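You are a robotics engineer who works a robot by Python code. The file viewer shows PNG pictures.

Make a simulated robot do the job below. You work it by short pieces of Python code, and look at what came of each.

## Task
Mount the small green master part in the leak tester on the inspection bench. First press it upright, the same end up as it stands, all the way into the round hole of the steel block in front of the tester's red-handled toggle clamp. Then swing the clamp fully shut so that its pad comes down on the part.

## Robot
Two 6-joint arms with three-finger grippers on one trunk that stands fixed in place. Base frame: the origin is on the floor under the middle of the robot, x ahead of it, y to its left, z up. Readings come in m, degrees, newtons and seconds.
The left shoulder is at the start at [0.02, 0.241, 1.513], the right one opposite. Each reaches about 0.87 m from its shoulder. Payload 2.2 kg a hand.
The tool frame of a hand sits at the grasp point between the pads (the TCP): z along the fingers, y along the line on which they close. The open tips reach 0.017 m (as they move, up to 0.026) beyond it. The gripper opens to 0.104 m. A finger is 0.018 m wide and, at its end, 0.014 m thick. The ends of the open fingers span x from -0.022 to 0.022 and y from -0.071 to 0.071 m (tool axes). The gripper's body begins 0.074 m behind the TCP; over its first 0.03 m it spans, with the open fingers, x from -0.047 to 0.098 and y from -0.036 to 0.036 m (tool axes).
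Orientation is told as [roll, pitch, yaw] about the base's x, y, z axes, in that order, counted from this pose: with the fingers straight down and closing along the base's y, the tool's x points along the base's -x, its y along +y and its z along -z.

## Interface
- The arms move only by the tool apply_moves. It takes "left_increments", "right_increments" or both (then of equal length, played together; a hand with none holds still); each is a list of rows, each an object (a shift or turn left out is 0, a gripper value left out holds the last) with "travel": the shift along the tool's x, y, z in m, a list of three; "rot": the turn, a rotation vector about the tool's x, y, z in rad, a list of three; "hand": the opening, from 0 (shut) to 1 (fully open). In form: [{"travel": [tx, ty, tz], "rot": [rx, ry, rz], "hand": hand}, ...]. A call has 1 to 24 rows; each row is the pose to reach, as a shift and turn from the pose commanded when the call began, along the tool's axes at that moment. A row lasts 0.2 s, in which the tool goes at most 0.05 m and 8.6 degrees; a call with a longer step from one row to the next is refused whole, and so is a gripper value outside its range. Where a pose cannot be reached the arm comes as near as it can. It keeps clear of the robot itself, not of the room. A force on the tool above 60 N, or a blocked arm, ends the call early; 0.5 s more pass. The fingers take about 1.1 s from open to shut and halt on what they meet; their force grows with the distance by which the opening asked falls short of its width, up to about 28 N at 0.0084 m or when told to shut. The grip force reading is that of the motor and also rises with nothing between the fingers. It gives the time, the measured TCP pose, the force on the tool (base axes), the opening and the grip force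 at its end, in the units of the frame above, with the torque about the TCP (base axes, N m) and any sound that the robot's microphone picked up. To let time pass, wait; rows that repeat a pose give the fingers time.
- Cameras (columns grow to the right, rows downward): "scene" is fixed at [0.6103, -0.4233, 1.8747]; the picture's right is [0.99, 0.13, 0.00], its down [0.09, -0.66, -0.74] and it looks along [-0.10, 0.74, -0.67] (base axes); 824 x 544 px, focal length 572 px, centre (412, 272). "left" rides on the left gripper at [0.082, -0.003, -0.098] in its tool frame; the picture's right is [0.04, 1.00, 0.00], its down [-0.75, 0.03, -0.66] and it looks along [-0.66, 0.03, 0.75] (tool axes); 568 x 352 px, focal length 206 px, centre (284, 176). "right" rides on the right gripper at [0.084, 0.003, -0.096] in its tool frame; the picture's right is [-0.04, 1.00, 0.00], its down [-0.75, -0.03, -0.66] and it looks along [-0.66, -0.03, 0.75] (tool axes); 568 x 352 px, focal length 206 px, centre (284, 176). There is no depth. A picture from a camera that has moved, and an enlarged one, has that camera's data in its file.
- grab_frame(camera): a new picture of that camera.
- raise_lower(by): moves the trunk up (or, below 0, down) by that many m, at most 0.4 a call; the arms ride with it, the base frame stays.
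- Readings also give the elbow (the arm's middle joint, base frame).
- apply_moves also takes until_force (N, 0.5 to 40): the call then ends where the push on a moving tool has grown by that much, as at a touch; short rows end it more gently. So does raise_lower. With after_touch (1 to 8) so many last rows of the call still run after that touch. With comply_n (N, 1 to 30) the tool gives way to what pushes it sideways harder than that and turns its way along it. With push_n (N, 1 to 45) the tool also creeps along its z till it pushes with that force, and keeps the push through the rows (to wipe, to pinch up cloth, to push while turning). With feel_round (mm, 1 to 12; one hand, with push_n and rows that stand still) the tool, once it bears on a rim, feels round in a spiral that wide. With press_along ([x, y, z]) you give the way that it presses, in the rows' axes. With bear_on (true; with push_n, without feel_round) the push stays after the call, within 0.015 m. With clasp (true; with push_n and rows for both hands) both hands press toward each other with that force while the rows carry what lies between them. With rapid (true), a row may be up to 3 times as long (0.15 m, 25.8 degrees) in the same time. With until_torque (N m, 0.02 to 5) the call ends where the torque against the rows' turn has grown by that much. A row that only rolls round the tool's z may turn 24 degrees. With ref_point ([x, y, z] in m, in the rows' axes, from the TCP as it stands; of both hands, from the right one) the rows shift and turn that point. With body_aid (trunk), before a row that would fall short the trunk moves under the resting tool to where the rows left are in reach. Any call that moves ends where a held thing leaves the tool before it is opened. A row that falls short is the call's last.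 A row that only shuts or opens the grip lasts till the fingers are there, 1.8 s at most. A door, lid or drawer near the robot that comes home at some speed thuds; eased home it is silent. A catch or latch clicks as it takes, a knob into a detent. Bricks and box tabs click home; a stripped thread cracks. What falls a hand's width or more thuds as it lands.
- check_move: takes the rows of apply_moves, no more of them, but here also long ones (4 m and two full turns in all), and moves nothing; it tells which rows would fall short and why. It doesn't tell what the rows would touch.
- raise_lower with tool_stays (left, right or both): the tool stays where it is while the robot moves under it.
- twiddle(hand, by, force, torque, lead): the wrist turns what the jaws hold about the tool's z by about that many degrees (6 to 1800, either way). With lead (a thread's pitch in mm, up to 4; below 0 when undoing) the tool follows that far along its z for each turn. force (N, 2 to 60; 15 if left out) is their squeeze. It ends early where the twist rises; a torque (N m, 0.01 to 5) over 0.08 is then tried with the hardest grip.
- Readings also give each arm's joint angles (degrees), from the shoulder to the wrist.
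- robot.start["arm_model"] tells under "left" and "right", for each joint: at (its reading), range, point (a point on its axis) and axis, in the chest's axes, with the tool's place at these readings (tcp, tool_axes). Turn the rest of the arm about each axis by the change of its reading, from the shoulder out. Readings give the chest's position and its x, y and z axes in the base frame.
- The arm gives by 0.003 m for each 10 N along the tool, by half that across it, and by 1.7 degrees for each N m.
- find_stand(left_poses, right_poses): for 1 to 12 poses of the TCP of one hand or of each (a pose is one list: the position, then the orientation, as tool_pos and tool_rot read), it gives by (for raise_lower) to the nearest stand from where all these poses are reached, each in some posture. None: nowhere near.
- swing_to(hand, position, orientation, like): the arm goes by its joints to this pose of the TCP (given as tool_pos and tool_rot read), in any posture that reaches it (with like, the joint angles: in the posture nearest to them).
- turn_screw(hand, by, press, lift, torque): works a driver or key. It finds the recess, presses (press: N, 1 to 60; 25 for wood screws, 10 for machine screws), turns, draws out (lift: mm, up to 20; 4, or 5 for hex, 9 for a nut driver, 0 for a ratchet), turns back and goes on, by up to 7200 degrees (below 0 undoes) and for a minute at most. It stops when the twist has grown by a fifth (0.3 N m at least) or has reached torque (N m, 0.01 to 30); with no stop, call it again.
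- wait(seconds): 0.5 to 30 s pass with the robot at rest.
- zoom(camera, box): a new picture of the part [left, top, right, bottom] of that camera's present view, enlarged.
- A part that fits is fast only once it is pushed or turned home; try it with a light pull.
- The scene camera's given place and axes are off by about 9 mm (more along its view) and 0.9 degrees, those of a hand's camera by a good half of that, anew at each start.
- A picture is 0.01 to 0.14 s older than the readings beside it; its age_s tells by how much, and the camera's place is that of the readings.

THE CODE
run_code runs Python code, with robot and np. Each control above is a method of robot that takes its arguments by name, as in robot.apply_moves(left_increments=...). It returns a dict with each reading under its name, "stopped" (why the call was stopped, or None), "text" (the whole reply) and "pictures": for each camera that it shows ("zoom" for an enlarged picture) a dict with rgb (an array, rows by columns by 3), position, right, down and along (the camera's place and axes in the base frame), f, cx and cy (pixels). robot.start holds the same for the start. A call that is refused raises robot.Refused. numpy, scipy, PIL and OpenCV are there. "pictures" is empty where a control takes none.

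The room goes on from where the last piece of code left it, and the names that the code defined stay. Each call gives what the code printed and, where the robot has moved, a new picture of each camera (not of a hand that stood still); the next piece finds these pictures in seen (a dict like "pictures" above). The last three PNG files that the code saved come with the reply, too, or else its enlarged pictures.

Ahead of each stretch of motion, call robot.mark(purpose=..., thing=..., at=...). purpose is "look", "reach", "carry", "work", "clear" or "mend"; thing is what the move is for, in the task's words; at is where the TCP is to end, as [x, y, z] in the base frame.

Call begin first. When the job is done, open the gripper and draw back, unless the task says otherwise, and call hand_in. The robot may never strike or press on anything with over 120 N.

Request:
begin()

```text
The code runs in /workdir/runs/start0.
time_s: 0.0
left_tool_pos: [0.3081, 0.3926, 1.2934]
left_tool_rot: [-0.1, 0.0, 0.1]
left_contact_force: [-0.7, 0.1, -0.2]
left_wrist_torque: [-0.03, -0.02, -0.01]
left_gripper_width: 0.1039
left_grip_force: 0.1
left_joint angles: [-8.0, 101.8, 0.0, 131.9, 93.4, -76.1, 42.3]
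left_elbow: [0.0608, 0.5802, 1.5787]
right_tool_pos: [0.5151, -0.2417, 1.1175]
right_tool_rot: [0.0, 0.1, 0.0]
right_contact_force: [0.3, 0.8, -0.5]
right_wrist_torque: [0.03, -0.01, 0.0]
right_gripper_width: 0.104
right_grip_force: 0.0
right_joint angles: [29.0, 0.0, 0.0, 85.0, 0.0, -114.0, 0.0]
right_elbow: [0.2109, -0.24, 1.2269]
trunk travel left (down, up): [-0.705, 0.037]
chest position: [-0.0001, -0.0015, 1.5122]
chest axes: [[1.0, 0.0, -0.0006], [0.0, 1.0, -0.0002], [0.0006, 0.0002, 1.0]]
at 0 s; pictures: scene, right, left
```

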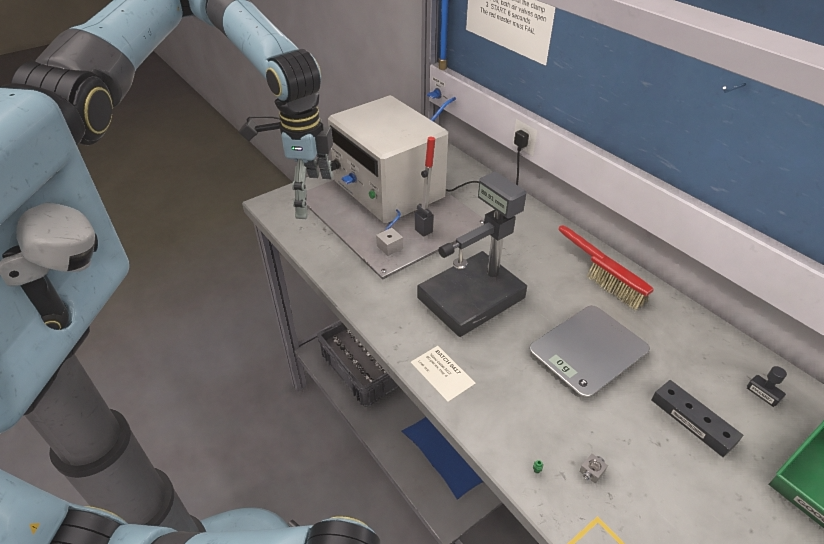

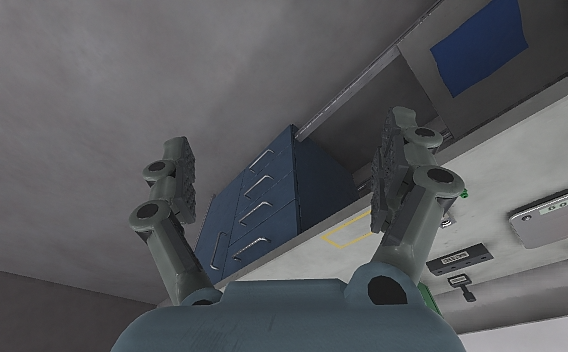

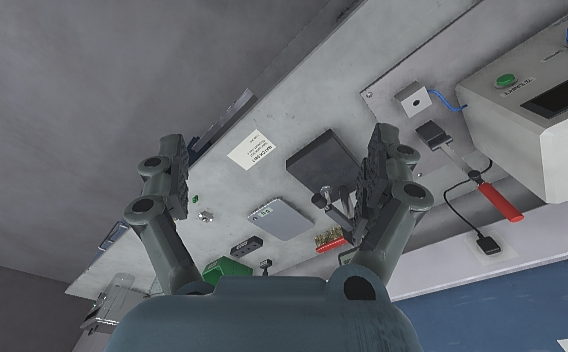

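```python
from PIL import Image
import json
print({k:v for k,v in robot.start.items() if k not in('pictures','text')})
for k,p in robot.start['pictures'].items():
    print(k,{a:b for a,b in p.items() if a!='rgb'})
z1=robot.zoom(camera='scene',box=[350,120,490,290])
z2=robot.zoom(camera='scene',box=[500,430,630,510])
z3=robot.zoom(camera='left',box=[380,60,540,240])
print(z1['text'])
for z in (z1,z2,z3):
    print({a:(b if a!='rgb' else b.shape) for a,b in z['pictures']['zoom'].items()})
```

```text
{'stopped': None, 'time_s': 0.0, 'left_tool_pos': [0.3081, 0.3926, 1.2934], 'left_tool_rot': [-0.1, 0.0, 0.1], 'left_contact_force': [-0.7, 0.1, -0.2], 'left_wrist_torque': [-0.03, -0.02, -0.01], 'left_gripper_width': 0.1039, 'left_grip_force': 0.1, 'left_joint angles': [-8.0, 101.8, 0.0, 131.9, 93.4, -76.1, 42.3], 'left_elbow': [0.0608, 0.5802, 1.5787], 'right_tool_pos': [0.5151, -0.2417, 1.1175], 'right_tool_rot': [0.0, 0.1, 0.0], 'right_contact_force': [0.3, 0.8, -0.5], 'right_wrist_torque': [0.03, -0.01, 0.0], 'right_gripper_width': 0.104, 'right_grip_force': 0.0, 'right_joint angles': [29.0, 0.0, 0.0, 85.0, 0.0, -114.0, 0.0], 'right_elbow': [0.2109, -0.24, 1.2269], 'trunk travel left (down, up)': [-0.705, 0.037], 'chest position': [-0.0001, -0.0015, 1.5122], 'chest axes': [[1.0, 0.0, -0.0006], [0.0, 1.0, -0.0002], [0.0006, 0.0002, 1.0]], 'arm_model': {'left': {'at': [-8.0, 101.76, 0.0, 131.91, 93.39, -76.14, 42.31], 'range': [[-66.0, 170.0], [-23.0, 147.0], [0.0, 0.0], [2.0, 144.0], [-164.0, 164.0], [-115.0, 115.0], [-172.0, 172.0]], 'point': [[0.0195, 0.17, 0.0003], [0.0195, 0.241, 0.0003], [0.0224, 0.3417, 0.0211], [0.0594, 0.5769, 0.0654], [0.1529, 0.5328, 0.043], [0.3076, 0.392, -0.0083], [0.3077, 0.3919, -0.0633]], 'axis': [[0.0, -1.0, -0.0002], [0.9903, 0.0, -0.1389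], [0.0, 0.0, 0.0], [-0.136, 0.204, -0.9695], [-0.7181, 0.6539, 0.2383], [-0.6733, -0.7394, -0.0002], [-0.001, 0.0007, 1.0]], 'slides': [False, False, False, False, False, False, False], 'tcp': [0.3078, 0.3918, -0.2205], 'tool_axes': [[-1.0, 0.0003, -0.001], [0.0003, 1.0, -0.0007], [0.001, -0.0007, -1.0]]}, 'right': {'at': [29.03, 0.0, 0.0, 85.02, 0.0, -114.03, 0.0], 'range': [[-66.0, 170.0], [-23.0, 147.0], [0.0, 0.0], [2.0, 144.0], [-164.0, 164.0], [-115.0, 115.0], [-172.0, 172.0]], 'point': [[0.0195, -0.1704, 0.0002], [0.0195, -0.2414, 0.0002], [0.0695, -0.2414, -0.0898], [0.2128, -0.2414, -0.285], [0.3177, -0.2414, -0.2715], [0.5144, -0.2414, -0.1836], [0.5145, -0.2414, -0.2386]], 'axis': [[0.0, -1.0, -0.0002], [-0.8742, 0.0001, -0.4856], [0.0, 0.0, 0.0], [0.0, -1.0, -0.0002], [0.9131, -0.0001, 0.4078], [0.0, -1.0, -0.0001], [0.0006, 0.0001, -1.0]], 'slides': [False, False, False, False, False, False, False], 'tcp': [0.5146, -0.2414, -0.3958], 'tool_axes': [[-1.0, 0.0, -0.0006], [0.0, 1.0, 0.0001], [0.0006, 0.0001, -1.0]]}}}
scene {'position': array([ 0.6103, -0.4233,  1.8747]), 'right': array([0.9916, 0.129 , 0.    ]), 'down': array([ 0.0865, -0.6647, -0.7421]), 'along': array([-0.0957,  0.7359, -0.6703]), 'f': 571.8, 'cx': 412.0, 'cy': 272.0, 'age_s': 0.102}
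right {'position': array([ 0.4312, -0.2384,  1.2109]), 'right': array([3.870e-02, 9.993e-01, 2.000e-04]), 'down': array([ 0.7531, -0.0293,  0.6572]), 'along': array([ 0.6568, -0.0253, -0.7537]), 'f': 205.6, 'cx': 284.0, 'cy': 176.0, 'age_s': 0.041}
left {'position': array([0.2252, 0.3889, 1.3896]), 'right': array([-0.0389,  0.9992, -0.0015]), 'down': array([0.7537, 0.0304, 0.6565]), 'along': array([ 0.6561,  0.0244, -0.7544]), 'f': 205.6, 'cx': 284.0, 'cy': 176.0, 'age_s': 0.039}
3.20 times; it has an f, cx and cy of its own
{'position': array([ 0.6103, -0.4233,  1.8747]), 'right': array([0.9916, 0.129 , 0.    ]), 'down': array([ 0.0865, -0.6647, -0.7421]), 'along': array([-0.0957,  0.7359, -0.6703]), 'f': 1829.7, 'cx': 386.4, 'cy': 486.4, 'age_s': 0.102, 'rgb': (544, 824, 3)}
{'position': array([ 0.6103, -0.4233,  1.8747]), 'right': array([0.9916, 0.129 , 0.    ]), 'down': array([ 0.0865, -0.6647, -0.7421]), 'along': array([-0.0957,  0.7359, -0.6703]), 'f': 3624.2, 'cx': -557.8, 'cy': -983.0, 'age_s': 0.102, 'rgb': (544, 824, 3)}
{'position': array([0.2252, 0.3889, 1.3896]), 'right': array([-0.0389,  0.9992, -0.0015]), 'down': array([0.7537, 0.0304, 0.6565]), 'along': array([ 0.6561,  0.0244, -0.7544]), 'f': 402.0, 'cx': 12.6, 'cy': 226.8, 'age_s': 0.039, 'rgb': (352, 568, 3)}
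at 0 s; pictures: 002_zoom.png, 003_zoom.png, 004_zoom.png
```

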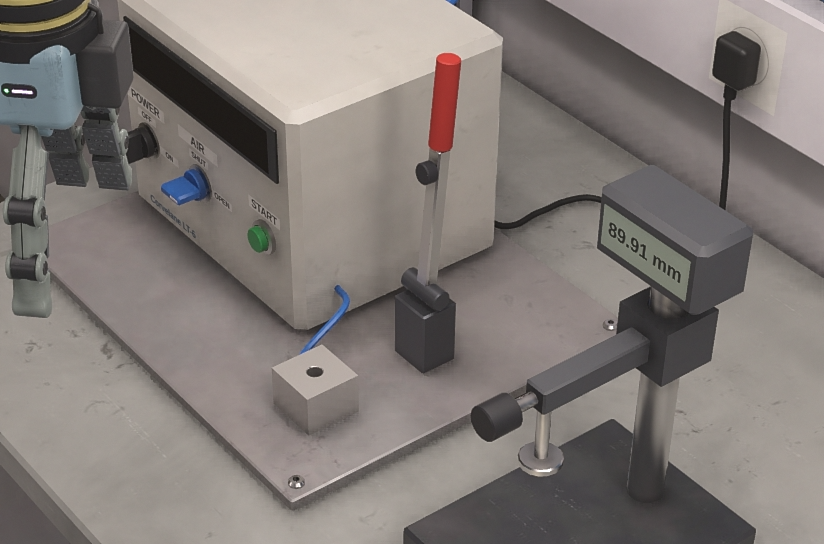

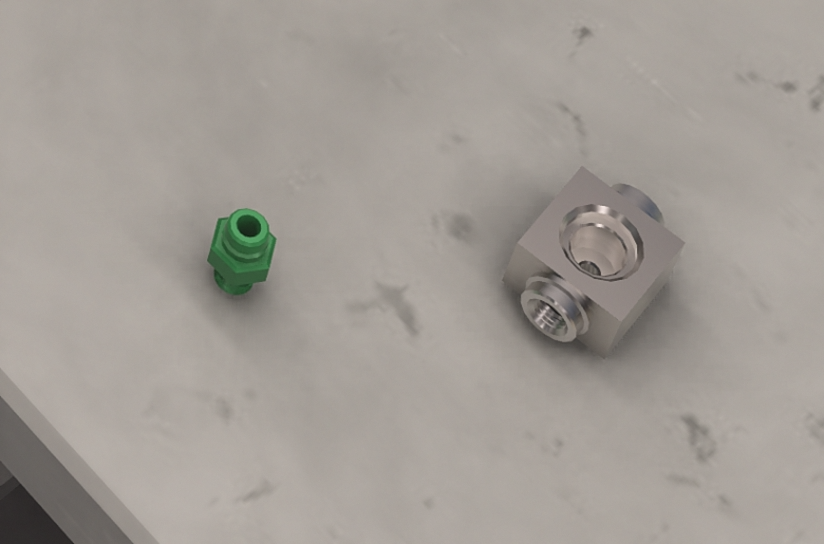

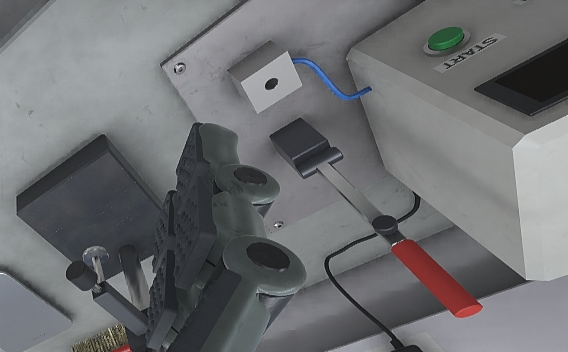

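```python
def ray(p,u,v):
    d=p['along']+p['right']*(u-p['cx'])/p['f']+p['down']*(v-p['cy'])/p['f']
    return np.array(p['position']),d/np.linalg.norm(d)
def tri(*rs):
    A=np.zeros((3,3));b=np.zeros(3)
    for o,d in rs:
        M=np.eye(3)-np.outer(d,d);A+=M;b+=M@o
    x=np.linalg.solve(A,b)
    return x,[round(float(np.linalg.norm(np.cross(x-o,d))),4) for o,d in rs]
def onz(r,z):
    o,d=r;return o+d*(z-o[2])/d[2]
def proj(p,x):
    q=np.array(x)-p['position'];z=q@p['along']
    return np.array([p['cx']+p['f']*(q@p['right'])/z,p['cy']+p['f']*(q@p['down'])/z])
def Z(cam,box):
    return robot.zoom(camera=cam,box=box)['pictures']['zoom']
def save(p,name,s=1):
    im=Image.fromarray(p['rgb'])
    if s!=1: im=im.resize((im.width*s,im.height*s),Image.LANCZOS)
    im.save(name)
S1=z1['pictures']['zoom'];S2=z2['pictures']['zoom'];L1=z3['pictures']['zoom']
L2=Z('left',[165,180,235,230]);R2=Z('right',[425,180,505,235]);L3=Z('left',[385,75,465,155])
```

```text
at 0 s; pictures: 005_zoom.png, 006_zoom.png, 007_zoom.png
```

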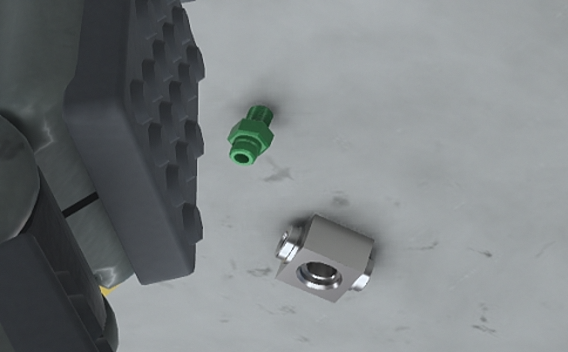

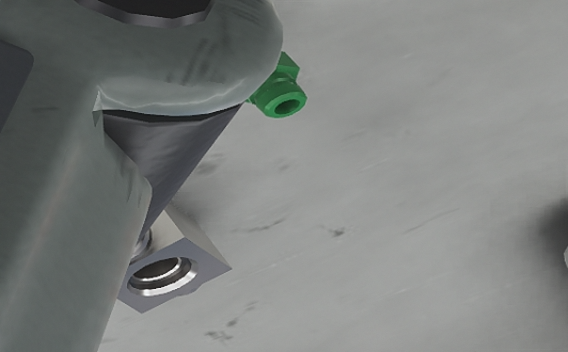

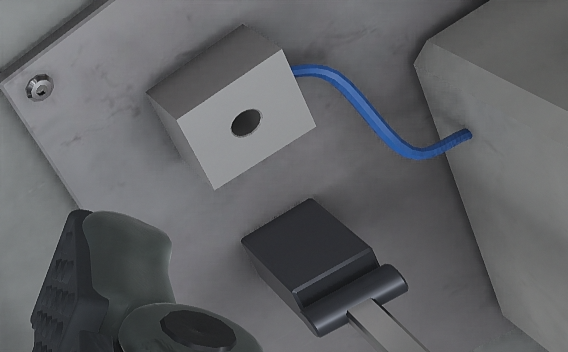

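```python
S3=Z('scene',[365,195,445,260])
S4=Z('scene',[400,130,460,215])
S5=Z('scene',[515,450,565,483])
print('part top',tri(ray(S2,247.5,225),ray(L2,242,158),ray(R2,288,106)))
print(tri(ray(S2,247.5,225),ray(L2,242,158)),tri(ray(S2,247.5,225),ray(R2,288,106)),tri(ray(L2,242,158),ray(R2,288,106)))
print('part base',tri(ray(S2,234,279),ray(L2,261,113)))
print('hole',tri(ray(S1,315,371.5),ray(L3,246,122.5)))
print('screw',tri(ray(S1,296,481),ray(L3,40,89)))
print('handle top',tri(ray(S1,448.5,59),ray(L1,468,311)))
print('pad',tri(ray(S1,426,173),ray(L1,385,223)))
print('metal',tri(ray(S2,601,243),ray(L2,320,275),ray(R2,161,276)))
```

```text
part top (array([0.75593325, 0.11881898, 0.93260118]), [0.017, 0.0104, 0.01])
(array([0.75664776, 0.11851477, 0.94114238]), [0.0128, 0.0128]) (array([0.77439707, 0.14877625, 0.90252904]), [0.0032, 0.0032]) (array([0.74644804, 0.11086267, 0.93231297]), [0.0032, 0.0032])
part base (array([0.75686298, 0.11820923, 0.91219381]), [0.0129, 0.0129])
hole (array([0.39719911, 0.69304527, 0.95597187]), [0.0166, 0.0166])
screw (array([0.39550739, 0.596503  , 0.92746847]), [0.0161, 0.0161])
handle top (array([0.49725012, 0.80546769, 1.18034415]), [0.0109, 0.0109])
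pad (array([0.48047368, 0.78806783, 1.08673515]), [0.0139, 0.0139])
metal (array([0.85703432, 0.13141278, 0.92387142]), [0.0164, 0.0105, 0.0095])
at 0 s; pictures: 008_zoom.png, 009_zoom.png, 010_zoom.png
```

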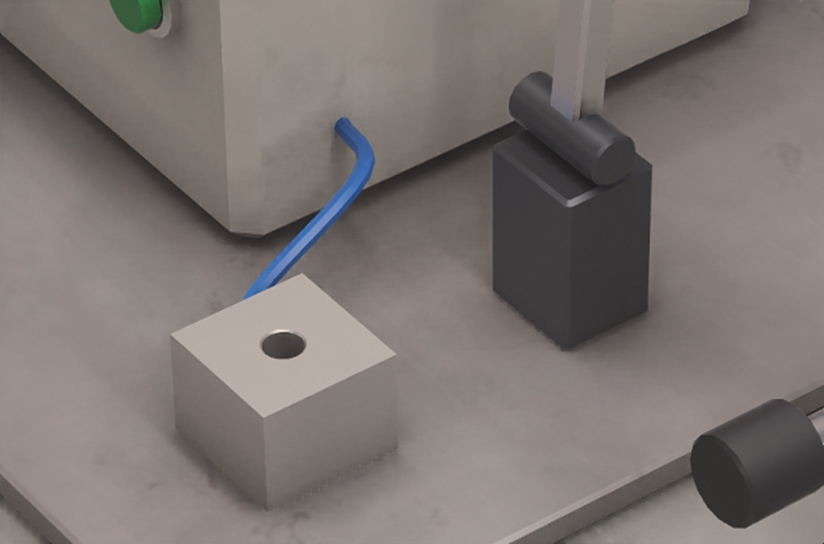

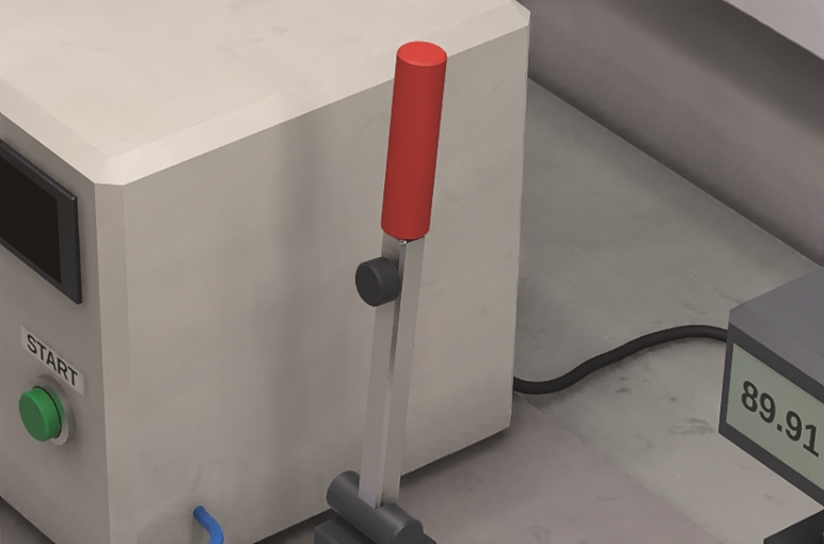

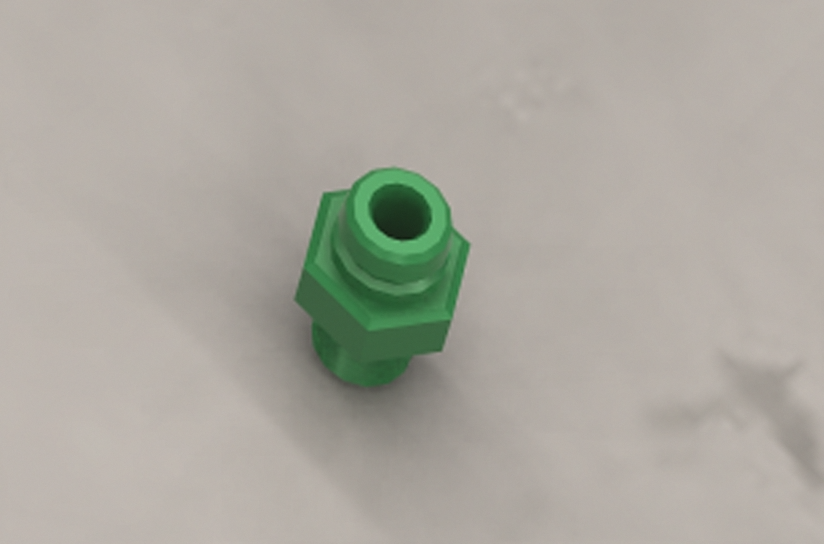

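```python
for yaw in (-60,-30,0,30,60):
  for pitch in (0,-15,-30):
    try:
        r=robot.find_stand(left_poses=[[0.755,0.12,0.925,0,pitch,yaw]])
        print(yaw,pitch,r['text'][:200])
    except robot.Refused as e: print(e)
r=robot.find_stand(left_poses=[[0.40,0.69,0.96,0,0,50]]);print(r)
A=Z('scene',[270,130,345,230])
B=Z('left',[330,100,450,280])
C=Z('left',[110,110,230,290])
```

```text
-60 0 by: None
-60 -15 by: None
-60 -30 by: None
-30 0 by: None
-30 -15 by: None
-30 -30 by: -0.5
0 0 by: None
0 -15 by: None
0 -30 by: -0.5
30 0 by: None
30 -15 by: None
30 -30 by: -0.5
60 0 by: None
60 -15 by: None
60 -30 by: None
{'stopped': None, 'text': 'by: -0.4', 'by': -0.4, 'pictures': {}}
at 0 s; pictures: scene, 027_zoom.png, 028_zoom.png, 029_zoom.png
```

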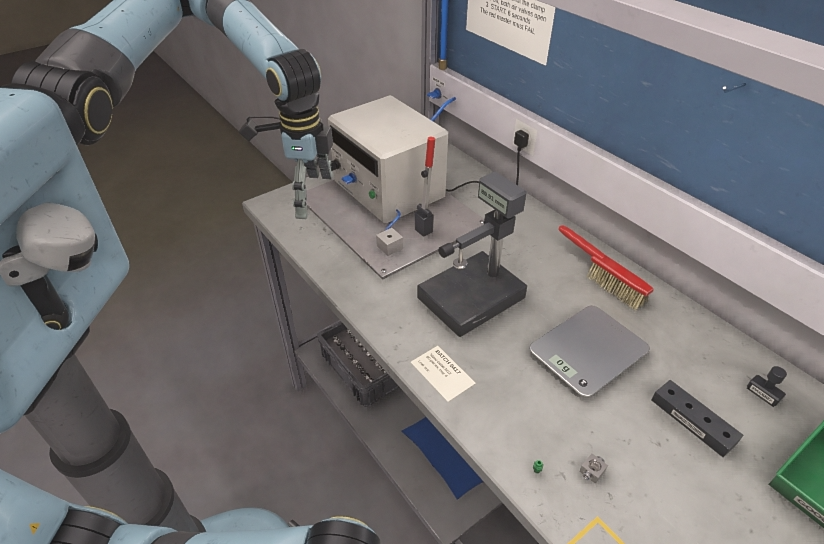

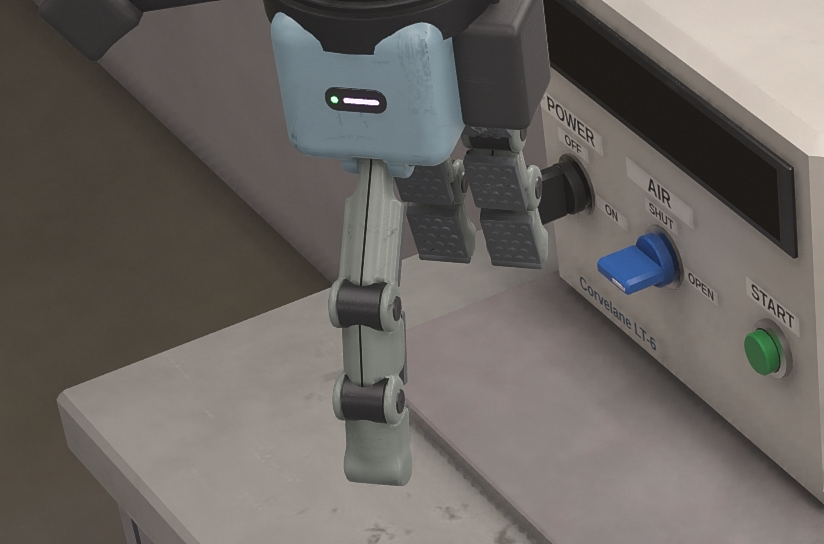

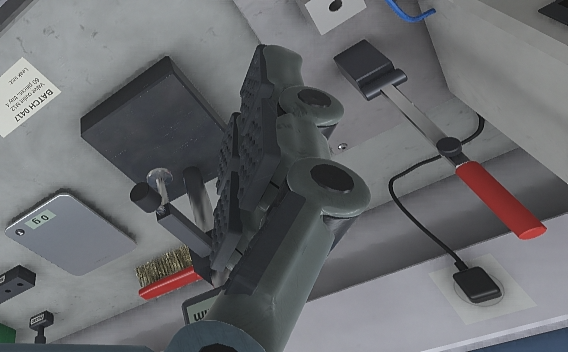

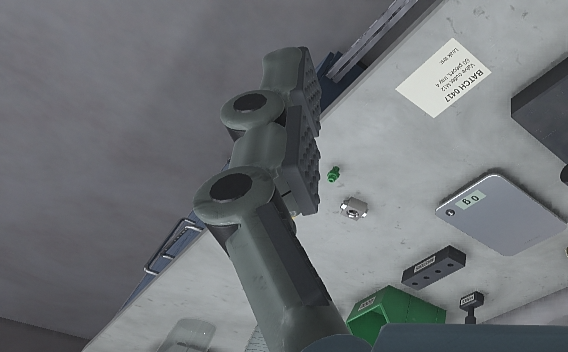

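```python
import cv2, time, os, pickle
from scipy.spatial.transform import Rotation as Rot
def mosaic(cam,n=4):
    W,H=(824,544) if cam=='scene' else (568,352)
    out=np.zeros((H*n,W*n,3),np.uint8);P=None
    for j in range(n):
        for i in range(n):
            p=Z(cam,[W*i//n,H*j//n,W*(i+1)//n,H*(j+1)//n])
            out[H*j:H*(j+1),W*i:W*(i+1)]=p['rgb']
            if P is None: P=dict(p)
            else:
                assert abs(p['cx']+W*i-P['cx'])<0.6 and abs(p['cy']+H*j-P['cy'])<0.6,(i,j,p['cx'],p['cy'],P['cx'],P['cy'])
    P['rgb']=out
    return P
t=time.time()
MS0=mosaic('scene');ML0=mosaic('left');MR0=mosaic('right')
print(time.time()-t)
for M in(MS0,ML0,MR0):print({a:(b if a!='rgb' else b.shape) for a,b in M.items()})
save(ML0,'ML0.png');save(MR0,'MR0.png');save(MS0,'MS0.png')
```

```text
29.15831208229065
{'position': array([ 0.6103, -0.4233,  1.8747]), 'right': array([0.9916, 0.129 , 0.    ]), 'down': array([ 0.0865, -0.6647, -0.7421]), 'along': array([-0.0957,  0.7359, -0.6703]), 'f': 2287.1, 'cx': 1648.0, 'cy': 1088.0, 'age_s': 0.102, 'rgb': (2176, 3296, 3)}
{'position': array([0.2252, 0.3889, 1.3896]), 'right': array([-0.0389,  0.9992, -0.0015]), 'down': array([0.7537, 0.0304, 0.6565]), 'along': array([ 0.6561,  0.0244, -0.7544]), 'f': 822.2, 'cx': 1136.0, 'cy': 704.0, 'age_s': 0.039, 'rgb': (1408, 2272, 3)}
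{'position': array([ 0.4312, -0.2384,  1.2109]), 'right': array([3.870e-02, 9.993e-01, 2.000e-04]), 'down': array([ 0.7531, -0.0293,  0.6572]), 'along': array([ 0.6568, -0.0253, -0.7537]), 'f': 822.2, 'cx': 1136.0, 'cy': 704.0, 'age_s': 0.041, 'rgb': (1408, 2272, 3)}
at 0 s; pictures: none, as the robot has not moved
```

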